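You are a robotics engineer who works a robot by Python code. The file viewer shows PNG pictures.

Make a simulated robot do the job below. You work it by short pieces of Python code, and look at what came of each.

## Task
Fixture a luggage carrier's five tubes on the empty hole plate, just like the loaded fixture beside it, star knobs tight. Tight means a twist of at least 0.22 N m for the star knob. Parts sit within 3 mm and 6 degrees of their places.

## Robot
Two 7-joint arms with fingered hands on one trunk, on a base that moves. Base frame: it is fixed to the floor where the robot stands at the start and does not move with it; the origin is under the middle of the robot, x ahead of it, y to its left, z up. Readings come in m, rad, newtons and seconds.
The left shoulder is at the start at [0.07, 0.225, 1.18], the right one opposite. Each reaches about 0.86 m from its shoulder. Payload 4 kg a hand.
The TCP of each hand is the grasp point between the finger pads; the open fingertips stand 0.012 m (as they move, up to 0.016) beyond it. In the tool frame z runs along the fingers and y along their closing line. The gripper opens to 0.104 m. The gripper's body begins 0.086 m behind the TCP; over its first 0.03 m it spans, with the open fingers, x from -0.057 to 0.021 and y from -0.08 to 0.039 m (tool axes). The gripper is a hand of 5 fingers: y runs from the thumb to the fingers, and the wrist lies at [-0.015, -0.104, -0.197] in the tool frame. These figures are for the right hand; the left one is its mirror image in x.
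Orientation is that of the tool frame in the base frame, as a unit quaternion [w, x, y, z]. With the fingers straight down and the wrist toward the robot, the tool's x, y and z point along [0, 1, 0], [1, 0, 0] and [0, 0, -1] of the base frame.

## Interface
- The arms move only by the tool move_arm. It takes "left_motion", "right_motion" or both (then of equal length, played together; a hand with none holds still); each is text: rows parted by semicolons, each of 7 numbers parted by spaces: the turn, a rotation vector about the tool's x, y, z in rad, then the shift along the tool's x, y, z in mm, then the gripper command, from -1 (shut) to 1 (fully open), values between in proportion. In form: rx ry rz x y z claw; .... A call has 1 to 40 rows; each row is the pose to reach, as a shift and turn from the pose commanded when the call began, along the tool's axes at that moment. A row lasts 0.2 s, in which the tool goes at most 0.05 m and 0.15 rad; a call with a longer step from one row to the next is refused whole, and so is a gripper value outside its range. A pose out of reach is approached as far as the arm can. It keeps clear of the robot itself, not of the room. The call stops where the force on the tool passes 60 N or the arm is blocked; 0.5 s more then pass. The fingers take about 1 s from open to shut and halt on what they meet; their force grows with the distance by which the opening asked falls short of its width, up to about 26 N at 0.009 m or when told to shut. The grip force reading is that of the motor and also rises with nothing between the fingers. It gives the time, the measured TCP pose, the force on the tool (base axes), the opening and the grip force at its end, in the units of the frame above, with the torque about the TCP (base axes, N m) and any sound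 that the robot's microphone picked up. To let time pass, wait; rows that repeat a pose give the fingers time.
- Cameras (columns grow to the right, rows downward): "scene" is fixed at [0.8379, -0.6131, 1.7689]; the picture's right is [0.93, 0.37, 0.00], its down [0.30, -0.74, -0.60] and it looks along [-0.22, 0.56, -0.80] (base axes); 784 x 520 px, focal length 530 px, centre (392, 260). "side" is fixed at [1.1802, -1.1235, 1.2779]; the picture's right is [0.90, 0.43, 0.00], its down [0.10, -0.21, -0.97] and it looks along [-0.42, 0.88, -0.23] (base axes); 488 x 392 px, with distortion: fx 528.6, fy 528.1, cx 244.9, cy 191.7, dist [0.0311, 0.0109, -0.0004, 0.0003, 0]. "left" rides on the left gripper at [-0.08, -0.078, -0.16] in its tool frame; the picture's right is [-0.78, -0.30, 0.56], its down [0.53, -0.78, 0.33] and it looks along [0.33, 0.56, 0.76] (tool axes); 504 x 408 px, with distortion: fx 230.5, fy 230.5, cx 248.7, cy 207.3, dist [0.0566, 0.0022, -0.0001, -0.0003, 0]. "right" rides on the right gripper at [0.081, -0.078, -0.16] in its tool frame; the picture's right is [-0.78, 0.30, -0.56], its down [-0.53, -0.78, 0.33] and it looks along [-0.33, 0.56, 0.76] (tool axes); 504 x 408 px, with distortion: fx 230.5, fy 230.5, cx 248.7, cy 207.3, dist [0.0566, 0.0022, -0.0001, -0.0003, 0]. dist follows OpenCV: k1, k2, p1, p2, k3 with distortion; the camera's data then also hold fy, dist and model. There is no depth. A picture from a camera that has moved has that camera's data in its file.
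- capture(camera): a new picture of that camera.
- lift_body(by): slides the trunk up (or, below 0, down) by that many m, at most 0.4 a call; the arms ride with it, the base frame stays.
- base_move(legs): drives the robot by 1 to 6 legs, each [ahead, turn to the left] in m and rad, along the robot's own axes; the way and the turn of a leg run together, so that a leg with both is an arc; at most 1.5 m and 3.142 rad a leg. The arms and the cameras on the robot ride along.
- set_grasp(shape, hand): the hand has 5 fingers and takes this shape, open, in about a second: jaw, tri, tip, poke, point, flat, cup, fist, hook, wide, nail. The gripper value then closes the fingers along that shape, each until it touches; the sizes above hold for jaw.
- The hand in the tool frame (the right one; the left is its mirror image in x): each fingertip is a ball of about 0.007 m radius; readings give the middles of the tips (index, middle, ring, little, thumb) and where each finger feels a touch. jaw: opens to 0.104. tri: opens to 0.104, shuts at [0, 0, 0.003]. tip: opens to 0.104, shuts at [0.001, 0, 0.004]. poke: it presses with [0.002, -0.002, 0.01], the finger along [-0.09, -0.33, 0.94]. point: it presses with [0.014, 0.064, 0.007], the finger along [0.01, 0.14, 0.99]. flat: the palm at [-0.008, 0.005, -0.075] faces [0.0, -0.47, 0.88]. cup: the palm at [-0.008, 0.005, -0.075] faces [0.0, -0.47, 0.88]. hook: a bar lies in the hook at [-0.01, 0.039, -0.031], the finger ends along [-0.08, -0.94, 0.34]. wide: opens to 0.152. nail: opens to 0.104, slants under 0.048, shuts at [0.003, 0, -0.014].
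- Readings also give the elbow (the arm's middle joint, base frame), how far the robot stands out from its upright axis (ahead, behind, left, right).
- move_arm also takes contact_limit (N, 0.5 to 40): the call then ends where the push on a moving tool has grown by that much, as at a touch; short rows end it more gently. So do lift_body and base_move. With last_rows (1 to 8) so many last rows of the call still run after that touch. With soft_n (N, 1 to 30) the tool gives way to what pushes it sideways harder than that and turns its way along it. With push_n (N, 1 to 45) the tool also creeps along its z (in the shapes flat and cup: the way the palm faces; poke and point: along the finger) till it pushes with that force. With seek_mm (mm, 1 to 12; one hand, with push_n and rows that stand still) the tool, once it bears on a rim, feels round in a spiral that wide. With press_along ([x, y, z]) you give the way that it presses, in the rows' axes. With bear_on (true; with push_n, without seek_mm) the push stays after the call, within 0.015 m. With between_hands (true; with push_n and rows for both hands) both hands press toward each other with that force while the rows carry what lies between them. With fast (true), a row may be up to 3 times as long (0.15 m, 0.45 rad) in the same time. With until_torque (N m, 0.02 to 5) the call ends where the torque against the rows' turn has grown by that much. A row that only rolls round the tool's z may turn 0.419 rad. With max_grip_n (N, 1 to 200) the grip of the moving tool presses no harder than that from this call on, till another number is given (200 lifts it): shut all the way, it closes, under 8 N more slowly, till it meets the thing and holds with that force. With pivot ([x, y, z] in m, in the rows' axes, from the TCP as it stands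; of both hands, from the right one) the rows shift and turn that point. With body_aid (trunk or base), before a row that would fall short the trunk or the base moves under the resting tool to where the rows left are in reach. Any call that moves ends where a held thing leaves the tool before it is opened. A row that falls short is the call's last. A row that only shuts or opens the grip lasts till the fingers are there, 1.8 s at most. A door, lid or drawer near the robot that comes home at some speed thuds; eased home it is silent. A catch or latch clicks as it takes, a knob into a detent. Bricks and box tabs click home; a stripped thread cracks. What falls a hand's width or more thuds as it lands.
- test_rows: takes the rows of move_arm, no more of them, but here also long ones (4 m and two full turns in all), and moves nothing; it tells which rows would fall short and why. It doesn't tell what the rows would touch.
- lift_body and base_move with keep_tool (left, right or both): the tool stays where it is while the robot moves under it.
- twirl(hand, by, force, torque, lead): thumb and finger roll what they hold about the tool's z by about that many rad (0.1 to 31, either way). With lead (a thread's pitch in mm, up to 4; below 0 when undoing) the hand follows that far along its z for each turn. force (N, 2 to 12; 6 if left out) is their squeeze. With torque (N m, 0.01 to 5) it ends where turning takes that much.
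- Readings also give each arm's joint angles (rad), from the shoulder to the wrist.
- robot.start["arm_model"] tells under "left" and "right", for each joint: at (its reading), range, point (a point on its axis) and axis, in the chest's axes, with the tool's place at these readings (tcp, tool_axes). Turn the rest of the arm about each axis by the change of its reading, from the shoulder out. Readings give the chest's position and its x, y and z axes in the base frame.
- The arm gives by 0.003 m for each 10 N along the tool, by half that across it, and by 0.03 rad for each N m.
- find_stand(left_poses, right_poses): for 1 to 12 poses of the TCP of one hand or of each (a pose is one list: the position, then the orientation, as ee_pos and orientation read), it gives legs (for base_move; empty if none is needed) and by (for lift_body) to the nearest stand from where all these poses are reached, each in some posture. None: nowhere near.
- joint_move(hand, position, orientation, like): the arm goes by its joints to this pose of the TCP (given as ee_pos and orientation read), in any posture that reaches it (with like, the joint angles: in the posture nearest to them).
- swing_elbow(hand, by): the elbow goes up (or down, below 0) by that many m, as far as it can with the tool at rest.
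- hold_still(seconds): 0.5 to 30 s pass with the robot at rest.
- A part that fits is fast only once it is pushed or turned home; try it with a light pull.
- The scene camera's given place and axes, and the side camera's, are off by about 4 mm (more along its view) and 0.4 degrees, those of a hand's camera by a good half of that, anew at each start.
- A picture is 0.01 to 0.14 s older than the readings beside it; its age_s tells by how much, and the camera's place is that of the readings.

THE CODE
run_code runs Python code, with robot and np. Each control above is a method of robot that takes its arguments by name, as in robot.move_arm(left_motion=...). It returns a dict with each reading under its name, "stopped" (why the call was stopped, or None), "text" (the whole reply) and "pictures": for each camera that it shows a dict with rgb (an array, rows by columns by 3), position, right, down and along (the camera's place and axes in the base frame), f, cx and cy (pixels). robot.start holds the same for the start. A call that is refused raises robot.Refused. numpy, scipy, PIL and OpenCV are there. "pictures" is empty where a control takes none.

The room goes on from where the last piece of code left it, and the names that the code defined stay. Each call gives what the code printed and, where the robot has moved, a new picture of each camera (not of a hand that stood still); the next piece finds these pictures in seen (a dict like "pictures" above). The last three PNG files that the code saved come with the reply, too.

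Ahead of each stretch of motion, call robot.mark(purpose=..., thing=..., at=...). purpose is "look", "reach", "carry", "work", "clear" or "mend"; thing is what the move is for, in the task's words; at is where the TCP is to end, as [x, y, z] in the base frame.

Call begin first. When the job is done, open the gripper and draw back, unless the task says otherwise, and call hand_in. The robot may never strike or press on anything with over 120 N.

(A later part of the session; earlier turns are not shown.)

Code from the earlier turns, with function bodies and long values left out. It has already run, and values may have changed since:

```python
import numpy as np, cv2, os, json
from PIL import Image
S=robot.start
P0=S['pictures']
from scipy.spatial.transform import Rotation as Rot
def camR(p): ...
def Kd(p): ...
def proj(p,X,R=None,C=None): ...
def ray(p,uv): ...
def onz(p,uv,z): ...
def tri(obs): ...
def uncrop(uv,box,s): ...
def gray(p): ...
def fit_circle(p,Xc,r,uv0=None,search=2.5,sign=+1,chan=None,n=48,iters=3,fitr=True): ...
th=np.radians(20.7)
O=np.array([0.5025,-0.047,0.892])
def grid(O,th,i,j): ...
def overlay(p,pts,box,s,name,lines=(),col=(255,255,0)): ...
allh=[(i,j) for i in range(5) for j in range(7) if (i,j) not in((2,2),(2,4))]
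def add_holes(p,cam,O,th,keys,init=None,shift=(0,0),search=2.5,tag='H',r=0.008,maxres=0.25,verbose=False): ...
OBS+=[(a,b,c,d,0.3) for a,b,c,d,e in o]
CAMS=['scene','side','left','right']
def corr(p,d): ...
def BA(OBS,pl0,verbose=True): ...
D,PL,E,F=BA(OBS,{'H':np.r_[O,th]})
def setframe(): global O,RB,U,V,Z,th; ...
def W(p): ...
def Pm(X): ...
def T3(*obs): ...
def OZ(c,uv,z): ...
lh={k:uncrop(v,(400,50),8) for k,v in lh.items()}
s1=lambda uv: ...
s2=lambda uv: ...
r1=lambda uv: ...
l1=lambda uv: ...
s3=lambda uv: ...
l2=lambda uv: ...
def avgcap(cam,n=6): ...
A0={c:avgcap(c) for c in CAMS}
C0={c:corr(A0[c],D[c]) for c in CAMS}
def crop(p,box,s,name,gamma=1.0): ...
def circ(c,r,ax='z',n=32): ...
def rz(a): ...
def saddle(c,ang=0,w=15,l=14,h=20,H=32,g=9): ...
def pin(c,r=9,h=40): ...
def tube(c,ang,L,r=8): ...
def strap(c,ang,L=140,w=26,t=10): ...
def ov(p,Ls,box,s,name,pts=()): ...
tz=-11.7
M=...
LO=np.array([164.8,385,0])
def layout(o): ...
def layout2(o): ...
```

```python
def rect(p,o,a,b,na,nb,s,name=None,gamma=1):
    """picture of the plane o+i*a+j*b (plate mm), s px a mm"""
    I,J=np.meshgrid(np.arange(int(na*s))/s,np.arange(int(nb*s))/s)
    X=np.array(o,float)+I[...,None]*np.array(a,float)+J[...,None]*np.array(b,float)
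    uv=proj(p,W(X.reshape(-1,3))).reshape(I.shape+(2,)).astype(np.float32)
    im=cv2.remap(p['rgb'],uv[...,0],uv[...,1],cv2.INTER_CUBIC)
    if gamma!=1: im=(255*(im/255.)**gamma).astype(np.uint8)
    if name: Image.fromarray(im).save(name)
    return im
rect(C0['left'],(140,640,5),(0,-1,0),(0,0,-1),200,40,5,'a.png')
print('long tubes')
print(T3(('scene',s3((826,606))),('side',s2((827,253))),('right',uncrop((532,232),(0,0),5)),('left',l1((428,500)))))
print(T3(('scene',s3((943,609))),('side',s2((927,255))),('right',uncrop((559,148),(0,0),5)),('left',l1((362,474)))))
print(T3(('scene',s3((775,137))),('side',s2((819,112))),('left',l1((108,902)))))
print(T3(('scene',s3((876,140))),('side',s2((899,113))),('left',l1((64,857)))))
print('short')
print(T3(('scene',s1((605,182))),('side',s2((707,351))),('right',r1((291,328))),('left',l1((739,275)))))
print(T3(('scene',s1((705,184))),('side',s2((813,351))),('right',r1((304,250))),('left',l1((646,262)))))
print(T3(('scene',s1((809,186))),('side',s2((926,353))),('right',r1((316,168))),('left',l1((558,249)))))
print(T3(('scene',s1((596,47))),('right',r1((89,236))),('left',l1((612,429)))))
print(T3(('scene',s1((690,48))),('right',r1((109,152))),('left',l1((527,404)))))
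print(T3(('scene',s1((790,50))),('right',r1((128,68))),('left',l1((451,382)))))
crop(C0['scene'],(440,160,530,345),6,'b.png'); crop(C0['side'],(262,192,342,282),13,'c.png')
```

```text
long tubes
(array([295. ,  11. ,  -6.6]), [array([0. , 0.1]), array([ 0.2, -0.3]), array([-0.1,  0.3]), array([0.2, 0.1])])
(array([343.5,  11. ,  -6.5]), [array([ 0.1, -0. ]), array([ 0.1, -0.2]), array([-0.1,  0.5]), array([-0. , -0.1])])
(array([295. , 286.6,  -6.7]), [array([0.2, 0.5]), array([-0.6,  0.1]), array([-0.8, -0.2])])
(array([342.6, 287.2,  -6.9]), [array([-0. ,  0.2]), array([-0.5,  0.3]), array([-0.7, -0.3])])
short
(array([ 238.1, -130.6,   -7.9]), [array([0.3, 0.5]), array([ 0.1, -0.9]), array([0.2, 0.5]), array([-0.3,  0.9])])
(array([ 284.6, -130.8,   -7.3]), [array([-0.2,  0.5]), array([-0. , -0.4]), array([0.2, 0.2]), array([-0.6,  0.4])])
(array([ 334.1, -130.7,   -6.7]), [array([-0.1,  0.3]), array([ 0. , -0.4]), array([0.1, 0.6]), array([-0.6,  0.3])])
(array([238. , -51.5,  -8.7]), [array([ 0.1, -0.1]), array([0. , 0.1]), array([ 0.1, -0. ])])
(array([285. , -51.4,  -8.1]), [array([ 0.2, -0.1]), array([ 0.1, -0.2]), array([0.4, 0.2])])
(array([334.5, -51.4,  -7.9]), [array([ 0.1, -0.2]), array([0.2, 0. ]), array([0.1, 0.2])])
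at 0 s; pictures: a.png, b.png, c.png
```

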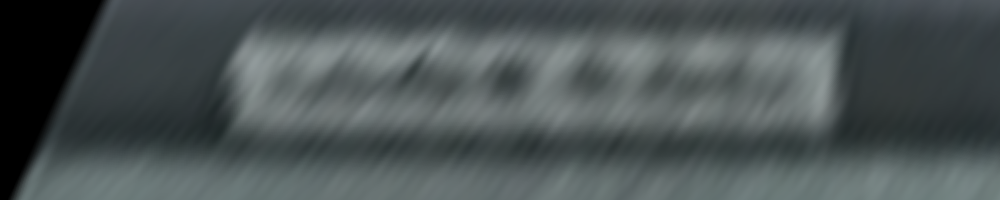

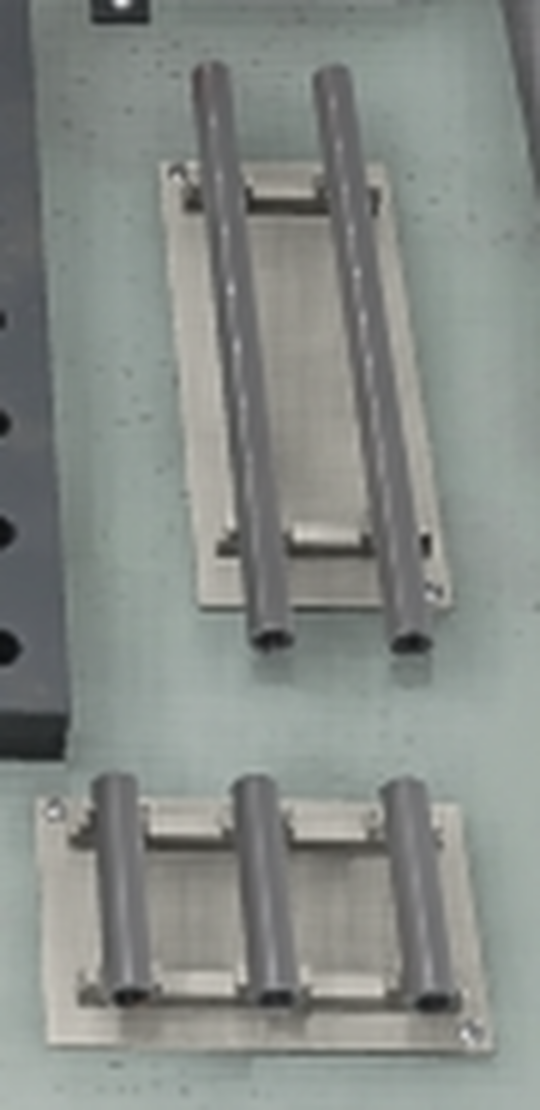

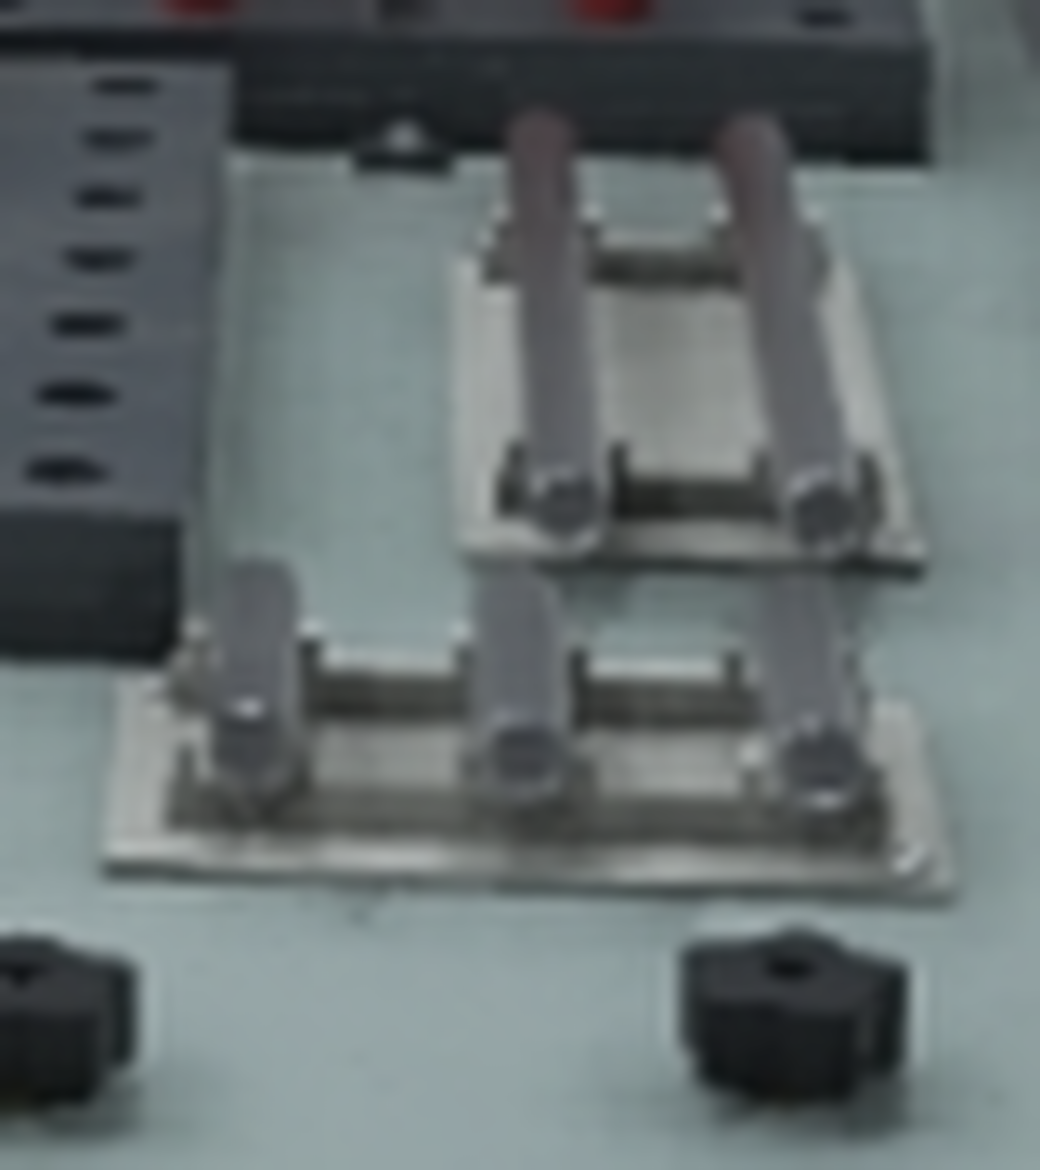

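```python
print('bench edge',OZ('scene',[(346,70),(296,499),(505,72),(590,505)],-29.5))
crop(A0['right'],(130,200,350,340),5,'a.png'); crop(A0['scene'],(120,230,340,440),5,'b.png')
print('foot',OZ('right',[(168,272),(178,298),(247,285)],-889+30))
print(OZ('right',[(198,246),(197,290)],-889+60))
im=rect(C0['scene'],(30,-190,-19.5),(1,0,0),(0,-1,0),400,220,3,'c.png')
AM=S['arm_model']
def fk(side,q,full=False):
    m=AM[side]; R=np.eye(3); t=np.zeros(3); pts=[]
    for i in range(7):
        a=np.array(m['axis'][i]); a=a/np.linalg.norm(a); p=np.array(m['point'][i])
        pts.append(R@p+t)
        Ri=Rot.from_rotvec(a*(q[i]-m['at'][i])).as_matrix()
        t=t+R@(p-Ri@p); R=R@Ri
    out=R@np.array(m['tcp'])+t, R@np.array(m['tool_axes']).T
    return out+(np.array(pts),) if full else out
print(fk('right',S['right_joint angles'],True))
```

```text
bench edge [[ -44.2  729.1  -29.5]
 [ -40.4 -440.   -29.5]
 [ 419.3  732.4  -29.5]
 [ 426.1 -439.3  -29.5]]
foot [[  10.6 -387.8 -859. ]
 [-110.5 -456.  -859. ]
 [ -28.7 -871.9 -859. ]]
[[ 157.6 -522.  -829. ]
 [ -72.  -540.3 -829. ]]
(array([ 0.4481, -0.2334, -0.0638]), array([[-0.0008,  1.    ,  0.0011],
       [ 1.    ,  0.0008, -0.0003],
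       [-0.0003,  0.0011, -1.    ]]), array([[ 0.0698, -0.155 ,  0.0001],
       [ 0.0698, -0.225 ,  0.0001],
       [ 0.1228, -0.3071, -0.016 ],
       [ 0.2611, -0.4913, -0.0418],
       [ 0.2994, -0.419 ,  0.0177],
       [ 0.3434, -0.2484,  0.1333],
       [ 0.3765, -0.2484,  0.0895]]))
at 0 s; pictures: a.png, b.png, c.png
```

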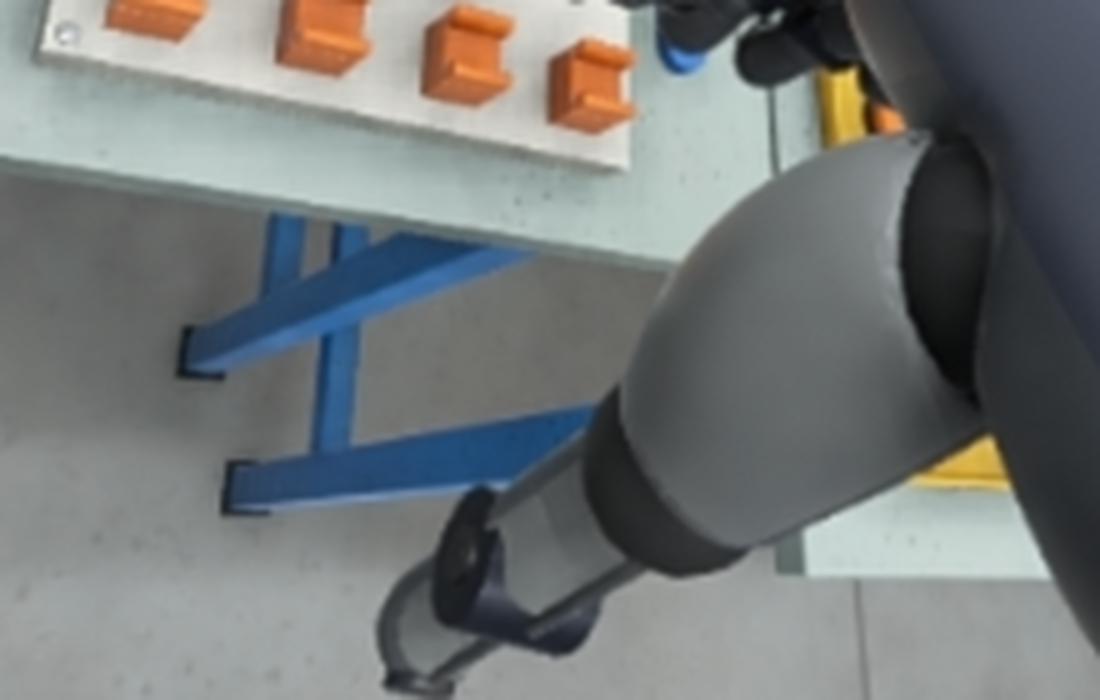

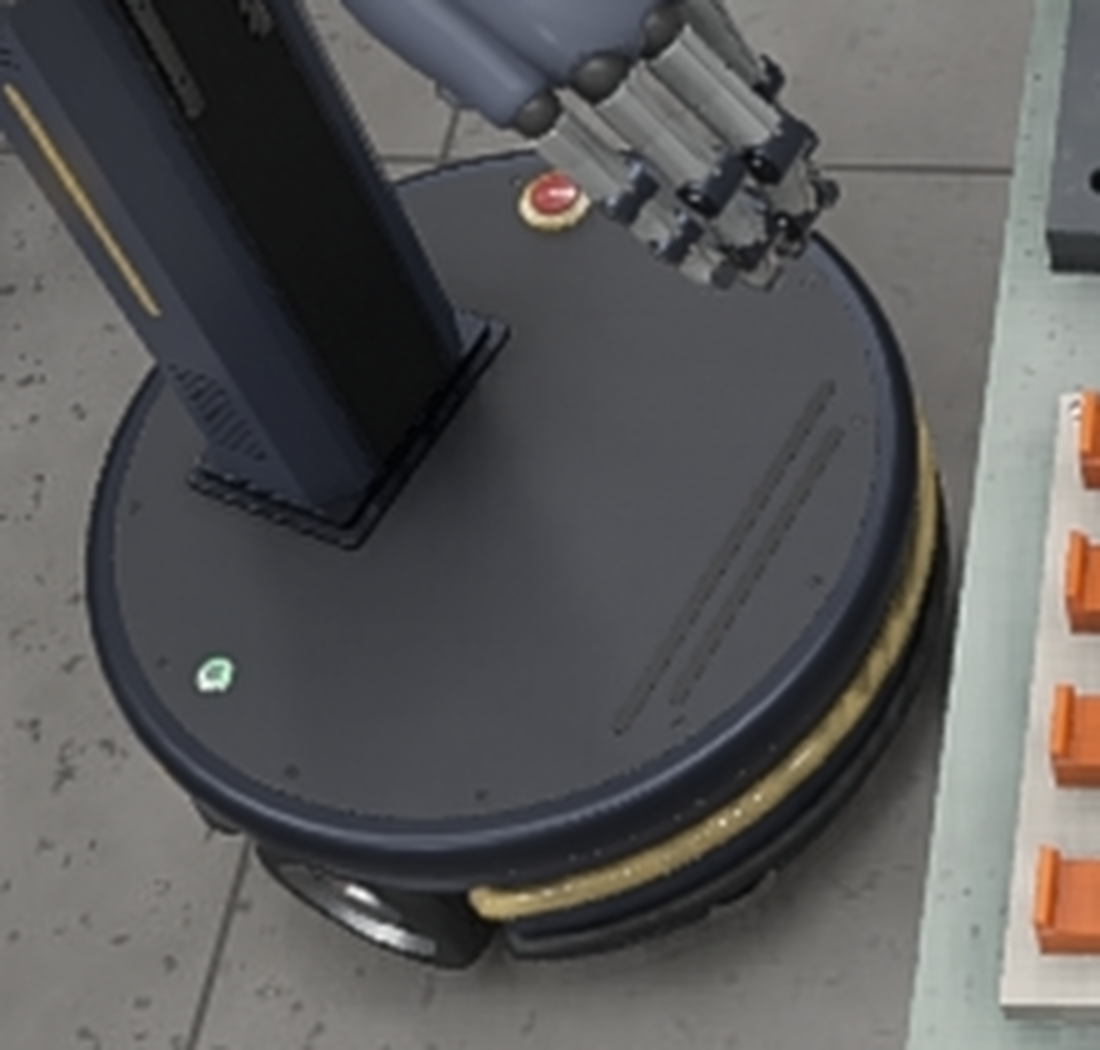

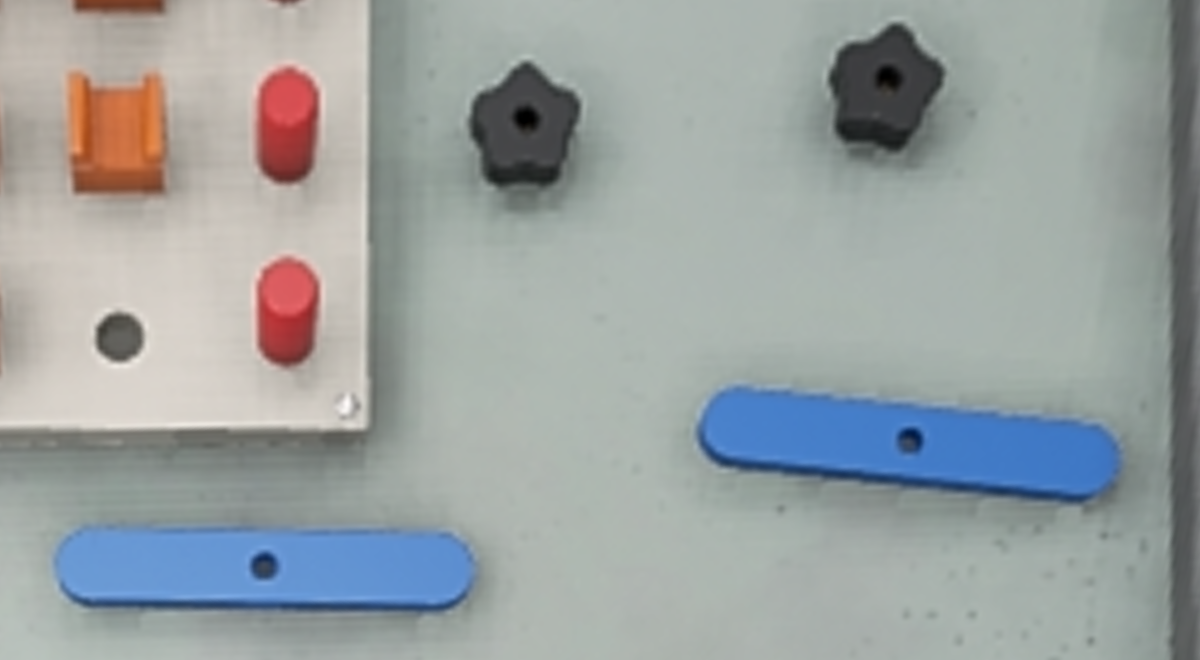

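```python
def Rtool(yaw,lean=0,pitch=0):
    """tool down; yaw(deg)=direction of tool y from plate u toward v; lean about tool y, pitch about tool x"""
    a=np.radians(yaw); y=np.cos(a)*U+np.sin(a)*V; z=-Z; x=np.cross(y,z)
    return np.c_[x,y,z]@Rot.from_rotvec([0,np.radians(lean),0]).as_matrix()@Rot.from_rotvec([np.radians(pitch),0,0]).as_matrix()
def quat(R): q=Rot.from_matrix(R).as_quat(); return [float(q[3]),float(q[0]),float(q[1]),float(q[2])]
def Rq(q): return Rot.from_quat([q[1],q[2],q[3],q[0]]).as_matrix()
_M={s:(np.array(AM[s]['axis'])/np.linalg.norm(AM[s]['axis'],axis=1)[:,None],np.array(AM[s]['point']),np.array(AM[s]['at']),np.array(AM[s]['range'])) for s in AM}
def rod(a,t):
    K=np.array([[0,-a[2],a[1]],[a[2],0,-a[0]],[-a[1],a[0],0]]); return np.eye(3)+np.sin(t)*K+(1-np.cos(t))*K@K
def fkj(side,q):
    ax,pt,at,rg=_M[side]; R=np.eye(3); t=np.zeros(3); A=[];P=[]
    for i in range(7):
        A.append(R@ax[i]); P.append(R@pt[i]+t); Ri=rod(ax[i],q[i]-at[i]); t=t+R@(pt[i]-Ri@pt[i]); R=R@Ri
    p=R@np.array(AM[side]['tcp'])+t; A=np.array(A);P=np.array(P)
    return p,R@np.array(AM[side]['tool_axes']).T,np.r_[np.cross(A,p-P).T,A.T],P
def ik(side,p,R,q0,it=60):
    rg=_M[side][3]; q=np.array(q0,float); mid=rg.mean(1); half=(rg[:,1]-rg[:,0])/2
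    for k in range(it):
        pp,RR,J,P=fkj(side,q); e=np.r_[p-pp,0.3*Rot.from_matrix(R@RR.T).as_rotvec()]; J[3:]*=0.3
        Ji=J.T@np.linalg.inv(J@J.T+1e-4*np.eye(6)); m=np.minimum(q-rg[:,0],rg[:,1]-q)
        g=-np.sign(q-mid)*np.exp(-m/0.25)*0.5*(k<it-8)
        dq=Ji@e+(np.eye(7)-Ji@J)@g; dq*=min(1,0.3/np.abs(dq).max()); q=np.clip(q+dq,rg[:,0],rg[:,1])
    pp,RR,J,P=fkj(side,q); e=np.r_[p-pp,0.3*Rot.from_matrix(R@RR.T).as_rotvec()]
    return q,np.linalg.norm(e),np.minimum(q-rg[:,0],rg[:,1]-q),P
KEY=[((15,-125,8),0),((15,-305,8),0),((15,-125,90),0),((125,-305,20),0),((50,300,30),0),((150,300,30),0),((50,200,20),0),((50,0,100),0),((100,250,20),90),((100,50,20),90),((100,250,100),90),((343,150,-5),0),((334,-90,-5),0),((323,-220,-15),0),((117,-379,-20),90),((333,-336,-20),86),((100,200,60),0)]
def evalstand(su,sv,hd,cz,verbose=False):
    Rc=RB@rz(hd); c=W((su,sv,0)); c[2]=cz; out=[]
    for p,yaw in KEY:
        q,e,m,P=ik('right',Rc.T@(W(p)-c),Rc.T@Rtool(yaw),S['right_joint angles'],40)
        out.append(m.min() if e<1e-3 else -e*10)
        if verbose: print(p,yaw,q.round(2),round(e,4),m.min().round(2),m.argmin(),Pm(Rc@P[3]+c).round())
    return np.array(out)
import time; t=time.time()
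print(Pm([0,0,0]))
for su in(-330,-280):
  for sv in(-20,50,120):
    for hd in(-20,0,20):
      for cz in(1.18,1.28):
        o=evalstand(su,sv,hd,cz); print(su,sv,hd,cz,o.round(1))
print(time.time()-t)
```

```text
[-457.4612  222.2245 -889.1693]
-330 -20 -20 1.18 [ 0.2  0.1  0.1  0.5 -3.4 -3.8 -1.7  0.3 -1.7  0.3 -1.6 -2.7  0.2  0.5  0.6 -0.7 -1.7]
-330 -20 -20 1.28 [ 0.3  0.3  0.2  0.6 -3.3 -4.  -1.4  0.3 -1.9  0.3 -1.7 -4.2  0.1  0.5  0.7 -0.9 -1.7]
-330 -20 0 1.18 [-0.3 -0.6 -0.6  0.2 -1.6 -1.7  0.   0.2  0.2  0.7  0.2 -0.3  0.8  0.8  0.7  0.1  0.1]
-330 -20 0 1.28 [ 0.1  0.1 -0.2  0.4 -1.7 -2.   0.1  0.3  0.2  0.8  0.2 -1.6  0.7  1.   0.8 -0.3  0.1]
-330 -20 20 1.18 [-1.6 -1.4 -2.   0.   0.1  0.2  0.3 -0.   0.7  0.4  0.7  0.6  0.7  0.7  0.5  0.6  0.4]
-330 -20 20 1.28 [-0.3  0.  -1.4  0.2  0.1  0.2  0.3  0.1  0.6  0.5  0.7  0.6  0.8  0.8  0.4  0.7  0.4]
-330 50 -20 1.18 [ 0.1  0.2  0.1  0.6 -2.2 -2.5 -0.4  0.3 -0.3  0.5 -0.2 -2.8  0.4  0.6  0.5 -0.9 -0.5]
-330 50 -20 1.28 [ 0.3  0.4  0.1  0.7 -2.  -2.6  0.   0.4 -0.4  0.5 -0.3 -3.2  0.3  0.6  0.6 -1.1 -0.3]
-330 50 0 1.18 [-0.7  0.  -1.   0.3 -0.3 -0.1  0.2  0.1  0.4  0.6  0.4  0.3  0.8  0.9  0.6 -0.3  0.3]
-330 50 0 1.28 [ 0.1  0.2 -0.6  0.4 -0.1 -0.2  0.3  0.1  0.4  0.7  0.4  0.2  0.9  1.1  0.7 -0.5  0.3]
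-330 50 20 1.18 [-2.5 -0.3 -3.3  0.2  0.3  0.4  0.4 -0.9  0.7  0.3  0.7  0.6  0.7  0.7  0.5  0.5  0.5]
-330 50 20 1.28 [-0.5  0.1 -2.1  0.3  0.3  0.4  0.3 -0.5  0.8  0.4  0.7  0.8  0.9  0.9  0.3 -0.   0.4]
-330 120 -20 1.18 [ 0.1  0.3  0.1  0.7 -1.  -1.2  0.1  0.2  0.2  0.7  0.2 -1.1  0.5  0.7  0.4 -1.1  0.1]
-330 120 -20 1.28 [ 0.3  0.5  0.1  0.8 -0.6 -1.2  0.2  0.3  0.2  0.7  0.2 -2.3  0.4  0.6  0.3 -1.3  0.2]
-330 120 0 1.18 [-0.8  0.2 -1.1  0.4  0.1  0.2  0.4 -0.2  0.6  0.5  0.6  0.5  0.8  1.   0.5 -0.6  0.5]
-330 120 0 1.28 [ 0.1  0.3 -0.6  0.6  0.2  0.2  0.3  0.   0.6  0.7  0.6  0.4  1.   1.2  0.6 -0.8  0.4]
-330 120 20 1.18 [-2.   0.1 -2.3  0.3  0.4  0.5  0.2 -1.5  0.5  0.3  0.5  0.6  0.7  0.8  0.5 -0.2  0.3]
-330 120 20 1.28 [-0.3  0.3 -1.7  0.5  0.3  0.4  0.3 -1.2  0.6  0.4  0.5  0.8  0.9  1.   0.1 -0.4  0.4]
-280 -20 -20 1.18 [ 0.  -0.1 -0.1  0.3 -3.4 -3.5 -1.7  0.3 -1.3  0.4 -1.2 -2.9  0.4  0.7  0.6 -0.3 -1.7]
-280 -20 -20 1.28 [ 0.2  0.2  0.1  0.4 -3.  -3.6 -1.1  0.3 -1.4  0.4 -1.3 -2.3  0.3  0.6  0.7 -0.5 -1.5]
-280 -20 0 1.18 [-0.9 -1.5 -1.3  0.1 -1.8 -1.6 -0.2  0.1  0.2  0.5  0.2  0.1  0.7  0.8  0.7  0.6  0. ]
-280 -20 0 1.28 [ 0.  -0.1 -0.8  0.2 -1.7 -1.8  0.   0.2  0.2  0.7  0.2  0.   0.8  0.9  0.9  0.6  0.1]
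-280 -20 20 1.18 [-1.8 -2.  -2.7 -0.6  0.   0.2  0.2 -0.4  0.6  0.2  0.6  0.6  0.6  0.5  0.6  0.7  0.3]
-280 -20 20 1.28 [-0.6 -0.3 -1.6  0.1  0.1  0.2  0.3 -0.1  0.6  0.4  0.6  0.6  0.7  0.6  0.4  0.8  0.3]
-280 50 -20 1.18 [-0.2  0.1 -0.5  0.4 -2.2 -2.3 -0.6  0.2  0.   0.6  0.  -1.3  0.5  0.8  0.5 -0.5 -0.5]
-280 50 -20 1.28 [ 0.1  0.2 -0.1  0.5 -1.7 -2.3  0.   0.2  0.   0.6  0.  -2.2  0.5  0.7  0.6 -0.7 -0.1]
-280 50 0 1.18 [-1.6 -0.6 -1.9  0.2 -0.6 -0.1  0.1 -0.2  0.4  0.4  0.4  0.4  0.7  0.8  0.7  0.5  0.2]
-280 50 0 1.28 [-0.2  0.1 -1.3  0.3 -0.3 -0.1  0.2  0.   0.4  0.5  0.4  0.3  0.9  0.9  0.8 -0.1  0.2]
-280 50 20 1.18 [-4.3 -0.6 -3.2  0.1  0.2  0.3  0.4 -1.5  0.5  0.1  0.5  0.5  0.5  0.5  0.6  0.6  0.4]
-280 50 20 1.28 [-0.8  0.1 -3.3  0.2  0.2  0.4  0.3 -1.   0.7  0.3  0.6  0.6  0.7  0.7  0.4  0.7  0.3]
-280 120 -20 1.18 [-0.3  0.2 -0.5  0.5 -1.1 -1.   0.1  0.1  0.2  0.7  0.2  0.1  0.7  0.9  0.4 -0.7  0.1]
-280 120 -20 1.28 [ 0.1  0.4 -0.1  0.6 -0.4 -0.9  0.2  0.1  0.2  0.8  0.2 -0.2  0.6  0.8  0.5 -1.   0.2]
-280 120 0 1.18 [-1.8  0.1 -2.3  0.3  0.1  0.2  0.3 -0.9  0.6  0.4  0.6  0.6  0.8  0.9  0.6 -0.2  0.4]
-280 120 0 1.28 [-0.2  0.2 -1.5  0.4  0.1  0.2  0.3 -0.6  0.6  0.5  0.6  0.5  0.9  1.   0.7 -0.4  0.4]
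-280 120 20 1.18 [-3.1 -0.2 -2.1  0.2  0.3  0.5  0.1 -2.3  0.4  0.1  0.3  0.6  0.5  0.6  0.5  0.4  0.2]
-280 120 20 1.28 [-0.6  0.2 -2.5  0.4  0.3  0.4  0.2 -1.9  0.5  0.2  0.4  0.7  0.7  0.8  0.3 -0.   0.3]
24.80514097213745
at 0 s; pictures: none, as the robot has not moved
```

```python
KEY=[((15,-125,8),0),((15,-305,8),0),((20,-125,70),0),((50,200,20),0),((50,100,100),0),((50,200,100),0),((150,300,30),60),((50,300,100),60),((100,250,20),90),((100,50,20),90),((343,150,-5),0),((50,150,70),0),((334,-90,-5),0),((323,-220,-15),0),((117,-379,-20),90),((333,-336,-20),86),((100,200,60),0)]
res=[]
t=time.time()
for su in(-420,-380,-340,-300):
  for sv in(-20,40,100,160):
    for hd in(0,12,24):
      for cz in(1.26,1.34,1.42):
        o=evalstand(su,sv,hd,cz); res.append((su,sv,hd,cz,o))
print(time.time()-t)
for name,idx in(('all',range(17)),('all but far strap',[i for i in range(17) if i!=15]),('A',range(10)),('B',range(8,17))):
    print(name)
    for r in sorted(res,key=lambda r:-r[4][list(idx)].min())[:6]: print(r[:4],r[4].round(2))
```

```text
76.93684244155884
all
(-300, -20, 24, 1.42) [ 0.35  0.41  0.14  0.33  0.16  0.25  0.46  0.48  0.63  0.72  0.51  0.19  1.07  1.06  0.74 -0.09  0.34]
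(-300, -20, 12, 1.34) [ 0.14  0.15 -0.17  0.25  0.3   0.19  0.25  0.26  0.43  0.66  0.3   0.28  0.91  0.96  0.53  0.45  0.28]
(-340, -20, 12, 1.34) [ 0.2   0.2   0.03  0.28  0.35  0.24  0.22  0.28  0.41  0.79  0.05  0.33  0.94  1.13  0.65 -0.24  0.31]
(-300, -20, 12, 1.42) [ 0.4   0.41  0.2   0.25  0.21  0.25  0.17  0.25  0.36  0.88 -0.14  0.26  0.89  1.15  0.67 -0.32  0.29]
(-380, -20, 12, 1.26) [ 0.07  0.08 -0.19  0.29  0.46  0.28  0.24  0.3   0.43  0.78 -0.03  0.41  0.9   1.02  0.71 -0.33  0.33]
(-340, -20, 24, 1.34) [ 0.11  0.19 -0.34  0.3   0.31  0.35  0.53  0.53  0.69  0.62  0.58  0.31  0.97  0.97  0.05  0.16  0.37]
all but far strap
(-340, 100, 12, 1.42) [ 0.42  0.62  0.22  0.45  0.31  0.28  0.55  0.63  0.71  0.87  0.46  0.34  1.05  0.98  0.48 -1.12  0.45]
(-380, 40, 24, 1.42) [ 0.41  0.49  0.21  0.45  0.3   0.31  0.61  0.7   0.77  0.89  0.37  0.33  1.06  1.03  0.57 -0.99  0.46]
(-300, 100, 0, 1.42) [ 0.42  0.61  0.22  0.46  0.3   0.26  0.33  0.41  0.49  0.9   0.18  0.34  0.85  0.98  0.6  -1.01  0.45]
(-340, 100, 24, 1.42) [ 0.38  0.2   0.18  0.38  0.26  0.21  0.81  0.65  0.96  0.73  0.81  0.28  1.22  1.13  0.54 -0.95  0.38]
(-300, 100, 12, 1.42) [ 0.37  0.52  0.16  0.39  0.23  0.2   0.58  0.61  0.73  0.75  0.57  0.27  1.13  1.18  0.59 -0.82  0.36]
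(-300, 40, 12, 1.42) [ 0.36  0.49  0.16  0.38  0.18  0.24  0.39  0.43  0.56  0.79  0.37  0.24  1.02  1.24  0.56 -0.55  0.38]
A
(-420, 160, 12, 1.42) [ 0.6   0.59  0.42  0.63  0.46  0.45  0.63  0.79  0.77  1.15 -0.37  0.55  0.36 -0.28 -0.74 -1.97  0.63]
(-380, 160, 0, 1.42) [ 0.59  0.89  0.42  0.61  0.5   0.44  0.4   0.57  0.54  0.99 -0.46  0.54  0.27 -0.27 -0.64 -1.86  0.61]
(-420, 100, 12, 1.42) [ 0.56  0.78  0.38  0.6   0.48  0.44  0.44  0.62  0.6   1.08 -0.53  0.5   0.41  0.09 -0.4  -1.7   0.62]
(-380, 160, 12, 1.42) [ 0.52  0.41  0.34  0.55  0.36  0.37  0.69  0.75  0.83  1.    0.41  0.48  0.79  0.53 -0.48 -1.63  0.55]
(-420, 160, 0, 1.34) [ 0.46  0.76  0.33  0.53  0.46  0.47  0.41  0.57  0.55  0.96 -0.43  0.49  0.34 -0.22 -0.56 -1.84  0.58]
(-340, 160, 0, 1.42) [ 0.51  0.81  0.33  0.55  0.41  0.36  0.46  0.59  0.61  1.02 -0.02  0.46  0.77  0.55 -0.38 -1.55  0.55]
B
(-340, -20, 24, 1.26) [-0.65 -0.19 -1.48  0.35  0.29  0.41  0.57  0.54  0.73  0.46  0.68  0.38  0.82  0.79  0.4   0.66  0.42]
(-300, 40, 12, 1.26) [-0.8   0.03 -1.77  0.31  0.19  0.28  0.48  0.42  0.64  0.42  0.59  0.35  0.83  0.81  0.43  0.55  0.39]
(-300, -20, 24, 1.26) [-0.92 -0.45 -1.9   0.31  0.24  0.33  0.57  0.49  0.73  0.34  0.65  0.34  0.69  0.64  0.45  0.7   0.39]
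(-340, -20, 12, 1.26) [-0.1  -0.05 -0.7   0.24  0.43  0.22  0.28  0.28  0.46  0.64  0.31  0.34  0.82  0.95  0.6   0.35  0.29]
(-340, 40, 24, 1.26) [-0.87  0.1  -2.02  0.33  0.11  0.41  0.75  0.59  0.76  0.39  0.71  0.29  0.81  0.83  0.36  0.31  0.41]
(-300, -20, 12, 1.34) [ 0.14  0.15 -0.17  0.25  0.3   0.19  0.25  0.26  0.43  0.66  0.3   0.28  0.91  0.96  0.53  0.45  0.28]
at 0 s; pictures: none, as the robot has not moved
```

```python
for su,sv,hd in[(-350,20,20),(-335,20,18),(-335,0,18),(-350,0,22),(-320,30,16),(-345,40,22)]:
    a=evalstand(su,sv,hd,1.42); b=evalstand(su,sv,hd,1.28); c=evalstand(su,sv,hd,1.22)
    print(su,sv,hd,a.round(2),'|',b[[8,9,13,14,15,16]].round(2),c[[8,9,13,14,15,16]].round(2))
evalstand(-335,10,18,1.42,True); evalstand(-335,10,18,1.26,True)
poses=[list(W(p))+quat(Rtool(y)) for p,y in [KEY[i] for i in(0,1,3,4,6,8,10,12,13,14,15,16)]]
print(robot.find_stand(right_poses=poses))
```

```text
-350 20 20 [ 0.39  0.51  0.19  0.42  0.24  0.3   0.47  0.55  0.64  0.86  0.33  0.29  1.07  1.14  0.53 -0.7   0.43] | [ 0.75  0.53  0.93  0.28 -0.09  0.42] [0.77 0.44 0.83 0.44 0.43 0.46]
-335 20 18 [ 0.38  0.49  0.18  0.41  0.22  0.28  0.44  0.5   0.61  0.84  0.36  0.27  1.06  1.18  0.52 -0.64  0.42] | [0.71 0.51 0.9  0.32 0.22 0.41] [0.72 0.42 0.79 0.46 0.52 0.45]
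-335 0 18 [ 0.39  0.46  0.19  0.42  0.23  0.3   0.37  0.44  0.54  0.87 -0.02  0.28  1.01  1.2   0.53 -0.57  0.43] | [0.65 0.53 0.89 0.35 0.44 0.41] [0.67 0.44 0.78 0.47 0.55 0.44]
-350 0 22 [ 0.39  0.48  0.19  0.42  0.24  0.3   0.46  0.53  0.63  0.86  0.24  0.29  1.08  1.18  0.49 -0.61  0.43] | [0.74 0.52 0.9  0.29 0.31 0.42] [0.76 0.44 0.79 0.46 0.55 0.45]
-320 30 16 [ 0.37  0.49  0.17  0.39  0.2   0.26  0.43  0.49  0.6   0.81  0.39  0.25  1.06  1.22  0.53 -0.6   0.39] | [0.69 0.47 0.87 0.34 0.36 0.4 ] [0.71 0.38 0.76 0.46 0.52 0.44]
-345 40 22 [ 0.37  0.5   0.17  0.39  0.22  0.27  0.59  0.64  0.75  0.8   0.56  0.27  1.17  1.17  0.51 -0.73  0.4 ] | [ 0.84  0.46  0.91  0.24 -0.13  0.4 ] [0.75 0.37 0.8  0.45 0.41 0.45]
(15, -125, 8) 0 [ 0.07  0.97 -1.24  2.13 -0.32 -1.29  1.78] 0.0 0.39 3 [ -99. -425.  329.]
(15, -305, 8) 0 [ 0.09  1.43 -1.46  2.04 -0.56 -0.88  2.27] 0.0 0.48 3 [ -92. -488.  466.]
(20, -125, 70) 0 [ 0.13  1.06 -1.23  2.33 -0.22 -1.41  1.73] 0.0 0.19 3 [ -84. -438.  355.]
(50, 200, 20) 0 [ 0.64  0.05 -1.52  1.46  0.01 -1.59  1.77] 0.0 0.41 5 [ -12. -119.  266.]
(50, 100, 100) 0 [ 0.87  0.36 -1.69  1.99  0.23 -1.78  1.94] 0.0 0.23 5 [  59. -203.  326.]
(50, 200, 100) 0 [ 1.02  0.06 -1.78  1.67  0.42 -1.72  2.03] 0.0 0.29 5 [ 67. -95. 355.]
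(150, 300, 30) 60 [ 0.88  0.   -1.46  1.01  0.62 -0.7   0.5 ] 0.0 0.4 1 [ 38. -85. 322.]
(50, 300, 100) 60 [ 0.89  0.07 -1.52  1.5   0.44 -1.05  0.83] 0.0 0.47 1 [  47. -105.  324.]
(100, 250, 20) 90 [ 0.85  0.17 -1.47  1.19  1.08 -0.66 -0.28] 0.0 0.58 1 [  48. -142.  315.]
(100, 50, 20) 90 [ 0.65  0.73 -1.33  1.66  1.14 -0.65 -0.47] 0.0 0.85 3 [  17. -328.  327.]
(343, 150, -5) 0 [ 0.95 -0.11 -1.3   0.33  0.34 -0.74  1.24] 0.0 0.29 1 [ 38. -47. 344.]
(50, 150, 70) 0 [ 0.77  0.22 -1.61  1.77  0.14 -1.73  1.86] 0.0 0.28 5 [  32. -162.  295.]
(334, -90, -5) 0 [ 0.65  0.63 -1.09  1.19  0.31 -0.83  1.16] 0.0 1.04 1 [  23. -301.  316.]
(323, -220, -15) 0 [ 0.51  0.87 -1.02  1.23  0.43 -0.62  1.06] 0.0 1.19 3 [ -10. -375.  339.]
(117, -379, -20) 90 [ 0.05  1.19 -0.76  1.07  2.34 -0.97 -2.11] 0.0 0.52 4 [ -86. -463.  397.]
(333, -336, -20) 86 [ 0.75  0.74 -0.79  0.33  1.89 -1.3  -2.01] 0.0605 0.3 3 [  41. -328.  357.]
(100, 200, 60) 0 [ 0.82  0.1  -1.56  1.49  0.2  -1.58  1.78] 0.0 0.42 5 [  35. -119.  306.]
(15, -125, 8) 0 [ 0.31  1.18 -1.24  2.51 -0.03 -1.62  1.7 ] 0.0593 0.0 3 [ -60. -450.  236.]
(15, -305, 8) 0 [ 0.56  1.93 -1.73  2.5  -0.31 -0.78  2.04] 0.0 0.02 3 [-152. -500.  451.]
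(20, -125, 70) 0 [ 0.6   1.29 -1.3   2.51  0.23 -1.71  1.74] 0.1411 0.0 3 [ -40. -459.  284.]
(50, 200, 20) 0 [ 1.44 -0.01 -1.94  1.82  0.83 -1.66  2.27] 0.0 0.35 5 [104. -62. 320.]
(50, 100, 100) 0 [ 1.78  0.21 -2.01  2.25  1.03 -1.61  2.42] 0.0 0.26 3 [ 122. -133.  430.]
(50, 200, 100) 0 [ 1.74 -0.03 -1.94  1.91  1.11 -1.59  2.32] 0.0 0.37 1 [102. -55. 418.]
(150, 300, 30) 60 [ 1.14  0.12 -1.44  1.41  0.78 -1.02  0.63] 0.0 0.52 1 [  94. -108.  236.]
(50, 300, 100) 60 [ 1.32  0.09 -1.55  1.74  0.8  -1.23  0.99] 0.0 0.49 1 [108. -93. 290.]
(100, 250, 20) 90 [ 1.07  0.28 -1.39  1.58  1.1  -0.95 -0.01] 0.0 0.68 1 [  94. -164.  218.]
(100, 50, 20) 90 [ 0.8   0.85 -1.15  2.03  1.2  -0.98 -0.24] 0.0 0.48 3 [  36. -355.  216.]
(343, 150, -5) 0 [ 1.12  0.21 -1.34  1.08  0.5  -1.24  1.29] 0.0 0.61 1 [  98. -139.  232.]
(50, 150, 70) 0 [ 1.66  0.09 -1.99  2.06  0.98 -1.62  2.38] 0.0 0.38 5 [118. -92. 391.]
(334, -90, -5) 0 [ 0.84  0.85 -1.08  1.62  0.53 -1.17  1.12] 0.0 0.84 5 [  44. -352.  224.]
(323, -220, -15) 0 [ 0.63  1.13 -0.94  1.66  0.65 -0.94  0.99] 0.0 0.85 3 [ -13. -429.  254.]
(117, -379, -20) 90 [ 1.03  1.66 -1.73  1.54  2.48 -0.95 -1.94] 0.0 0.38 4 [-108. -500.  374.]
(333, -336, -20) 86 [ 0.94  0.92 -0.86  0.51  1.88 -1.45 -1.8 ] 0.0 0.48 3 [  49. -367.  256.]
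(100, 200, 60) 0 [ 1.55  0.07 -1.91  1.79  0.91 -1.58  2.15] 0.0 0.42 5 [116. -83. 358.]
{'stopped': None, 'text': 'legs: [[0.0, -0.464], [0.3354, 0.0], [0.0, 1.511]]\nby: 0.2', 'legs': [[0.0, -0.464], [0.3354, 0.0], [0.0, 1.511]], 'by': 0.2, 'pictures': {}}
at 0 s; pictures: scene, side
```

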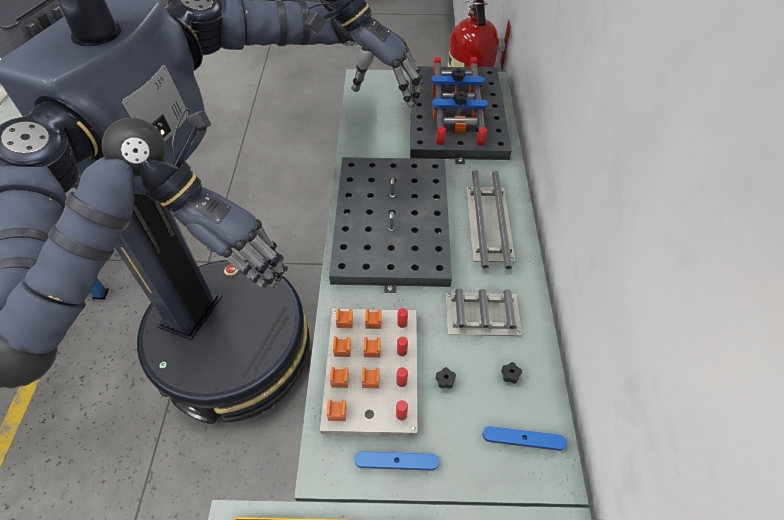

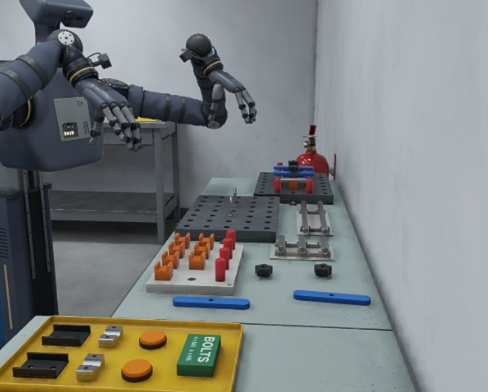

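```python
LAST=S
def show(r,side='right'):
    global LAST
    LAST=r
    R=Rq(r[side+'_orientation']); y=R[:,1]
    print('t',r['clock'],'stop:',r['stopped'],'| P',Pm(r[side+'_ee_pos']).round(1),'yaw',round(np.degrees(np.arctan2(y@V,y@U)),1),'z-axis',(np.degrees(R[:,2]@RB)[:2]).round(1),
      '| F',(np.array(r[side+'_force'])@RB).round(1),'M',(np.array(r[side+'_moment'])@RB).round(2),'| open',r[side+'_opening'],'grip',r[side+'_grasp_force'],'| q',r[side+'_joint angles'])
    return r
tgt=W((-335,15,0)); a=np.arctan2(tgt[1],tgt[0]); d=np.hypot(*tgt[:2]); hd=th+np.radians(19)
robot.mark(purpose='reach',thing='red stop pin in the tray',at=list(map(float,W((125,-125,20)))))
r=show(robot.lift_body(by=0.225,keep_tool='right'))
print(r['text'])
```

```text
t 3.8 stop: None | P [-121.4 -155.4  224.9] yaw -20.7 z-axis [-0.1 -0. ] | F [ 0.1 -0.7  0.5] M [-0.01  0.   -0.02] | open 0.1038 grip 0.0 | q [0.696, 1.108, -0.948, 2.328, 0.613, -1.37, 1.112]
clock: 3.8
left_ee_pos: [0.497, 0.2042, 1.3576]
left_orientation: [0.0, 0.707, 0.707, 0.0]
left_force: [-0.2, -0.9, -0.8]
left_moment: [0.01, 0.01, -0.03]
left_opening: 0.1037
left_grasp_force: 0.0
left_shape: jaw
left_fingertips: [[-0.0057, 0.0575, 0.0028], [0.0106, 0.0592, 0.0038], [0.0275, 0.0599, 0.0006], [0.0431, 0.0561, -0.0179], [0.0, -0.0593, 0.0025]]
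left_joint angles: [1.271, 0.728, -0.644, 2.093, 1.045, -2.012, 0.922]
left_elbow: [0.3185, 0.4325, 1.3454]
right_ee_pos: [0.4477, -0.2347, 1.1141]
right_orientation: [0.0, 0.707, 0.707, -0.001]
right_force: [0.3, -0.6, 0.5]
right_moment: [-0.01, 0.0, -0.02]
right_opening: 0.1038
right_grasp_force: 0.0
right_shape: jaw
right_fingertips: [[0.0053, 0.058, 0.0031], [-0.0114, 0.0582, 0.0043], [-0.0283, 0.0585, -0.0001], [-0.0435, 0.0564, -0.0185], [-0.0009, -0.0591, 0.0022]]
right_joint angles: [0.696, 1.108, -0.948, 2.328, 0.613, -1.37, 1.112]
right_elbow: [0.1839, -0.5114, 1.2854]
trunk travel left (down, up): [-0.9, 0.04]
robot x, y, heading: [-0.003, -0.0009, 0.0]
stands out: [0.573, 0.27, 0.514, 0.586]
chest position: [0.0001, -0.0003, 1.4037]
chest axes: [[1.0, 0.0, 0.0], [0.0, 1.0, 0.0], [0.0, 0.0, 1.0]]
at 4 s; pictures: scene, left, side
```

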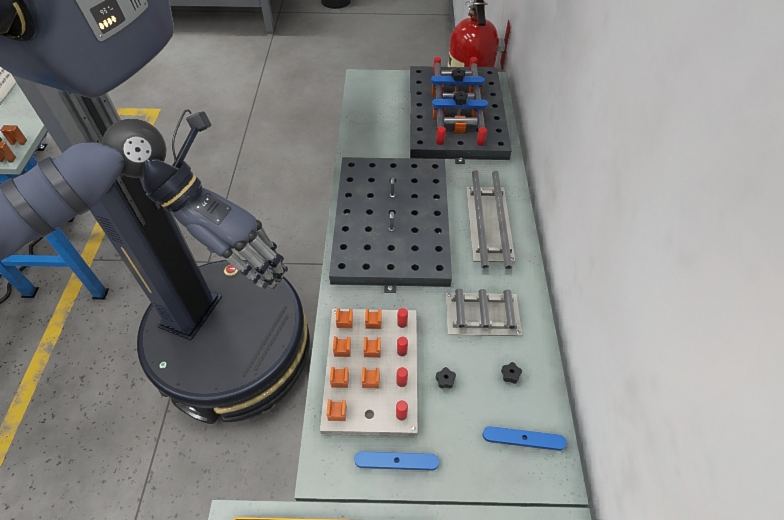

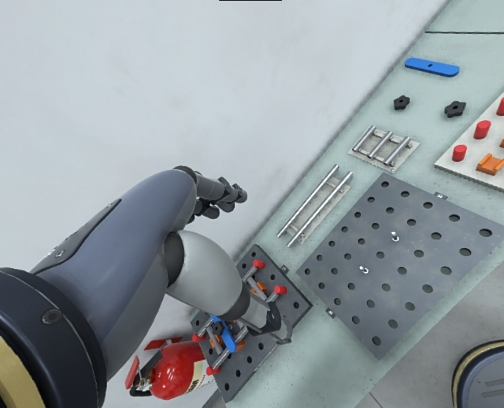

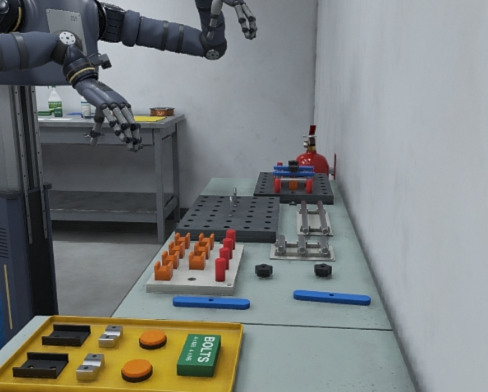

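```python
def auto_holes(p,cam,keys=None,verbose=False,search=2.0,shift=(0,0),minw=12):
    q=corr(p,D[cam]); out=[]; H,Wd=p['rgb'].shape[:2]
    for k in (allh if keys is None else keys):
        X=grid(O,th,*k)
        if (X-q['position'])@q['along']<0.05: continue
        u0=proj(q,X)[0]+shift
        if not(8<u0[0]<Wd-8 and 8<u0[1]<H-8): continue
        f=fit_circle(q,X,0.008,u0,search=search)
        if f is None: continue
        ok=f[2]<0.15 and -0.4<f[1]<0.25 and f[3]>minw
        if verbose: print(k,(f[0]-u0).round(2),np.round(f[1:],2),ok)
        if ok: out.append((p,cam,('H',)+k,f[0],0.15))
    return out
o=auto_holes(seen['left'],'left'); print(len(o)); OBS+=o
for k in lh:
    f=fit_circle(C0['scene'],W(LO+(50*k[0],50*k[1],0)),0.008,lh[k],search=1.5); OBS.append((P0['scene'],'scene',('L',)+k,f[0],0.2))
D,PL,E,F=BA(OBS,{'H':PL['H'],'L':np.r_[W(LO),th]}); setframe(); C0={c:corr(A0[c],D[c]) for c in CAMS}
r=show(robot.base_move(legs=[[0,float(a)],[float(d),0],[0,float(hd-a)]]))
print(r['robot x, y, heading'],tgt,hd,r['chest position'])
```

```text
33
scene [ 0.3946 -2.1522  9.7342  2.3827 -6.0669  2.6901] +- [2.  1.9 1.9 1.  1.4 1.5]
side [ 1.4758  1.3804  0.1821  1.6285 -3.1171  0.6374] +- [2.7 2.4 2.9 1.4 1.9 1.9]
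left [ 0.062  -0.5848  1.2333  0.2303 -2.721  -1.0555] +- [1.5 1.5 1.9 1.5 1.4 1.5]
right [ 0.9603  0.8202 -2.1896 -0.7367  0.6446  1.4559] +- [1.6 1.5 1.9 1.9 2.2 2. ]
H [ 0.5065 -0.0464  0.8895  0.3609] 20.677041764818068 +- [1.5623 1.469  1.7335 1.718 ]
L [0.5249 0.372  0.8895 0.3614] 20.705771724997046 +- [1.849  1.5893 1.7586 2.2272]
rms [('scene', 43, 0.05), ('left', 32, 0.05), ('right', 11, 0.03), ('side', 30, 0.16), ('left', 33, 0.04)]
t 11.0 stop: None | P [164.6 -55.3 226.1] yaw 19.5 z-axis [0. 0.] | F [-0.3  0.1 -0.4] M [-0.02  0.02  0.02] | open 0.1037 grip 0.0 | q [0.698, 1.108, -0.946, 2.33, 0.616, -1.374, 1.11]
[0.188, -0.1527, 0.701] [ 0.1877 -0.1507  0.8892] 0.6924004888398192 [0.1878, -0.1505, 1.4038]
at 11 s; pictures: scene, right, left, side
```

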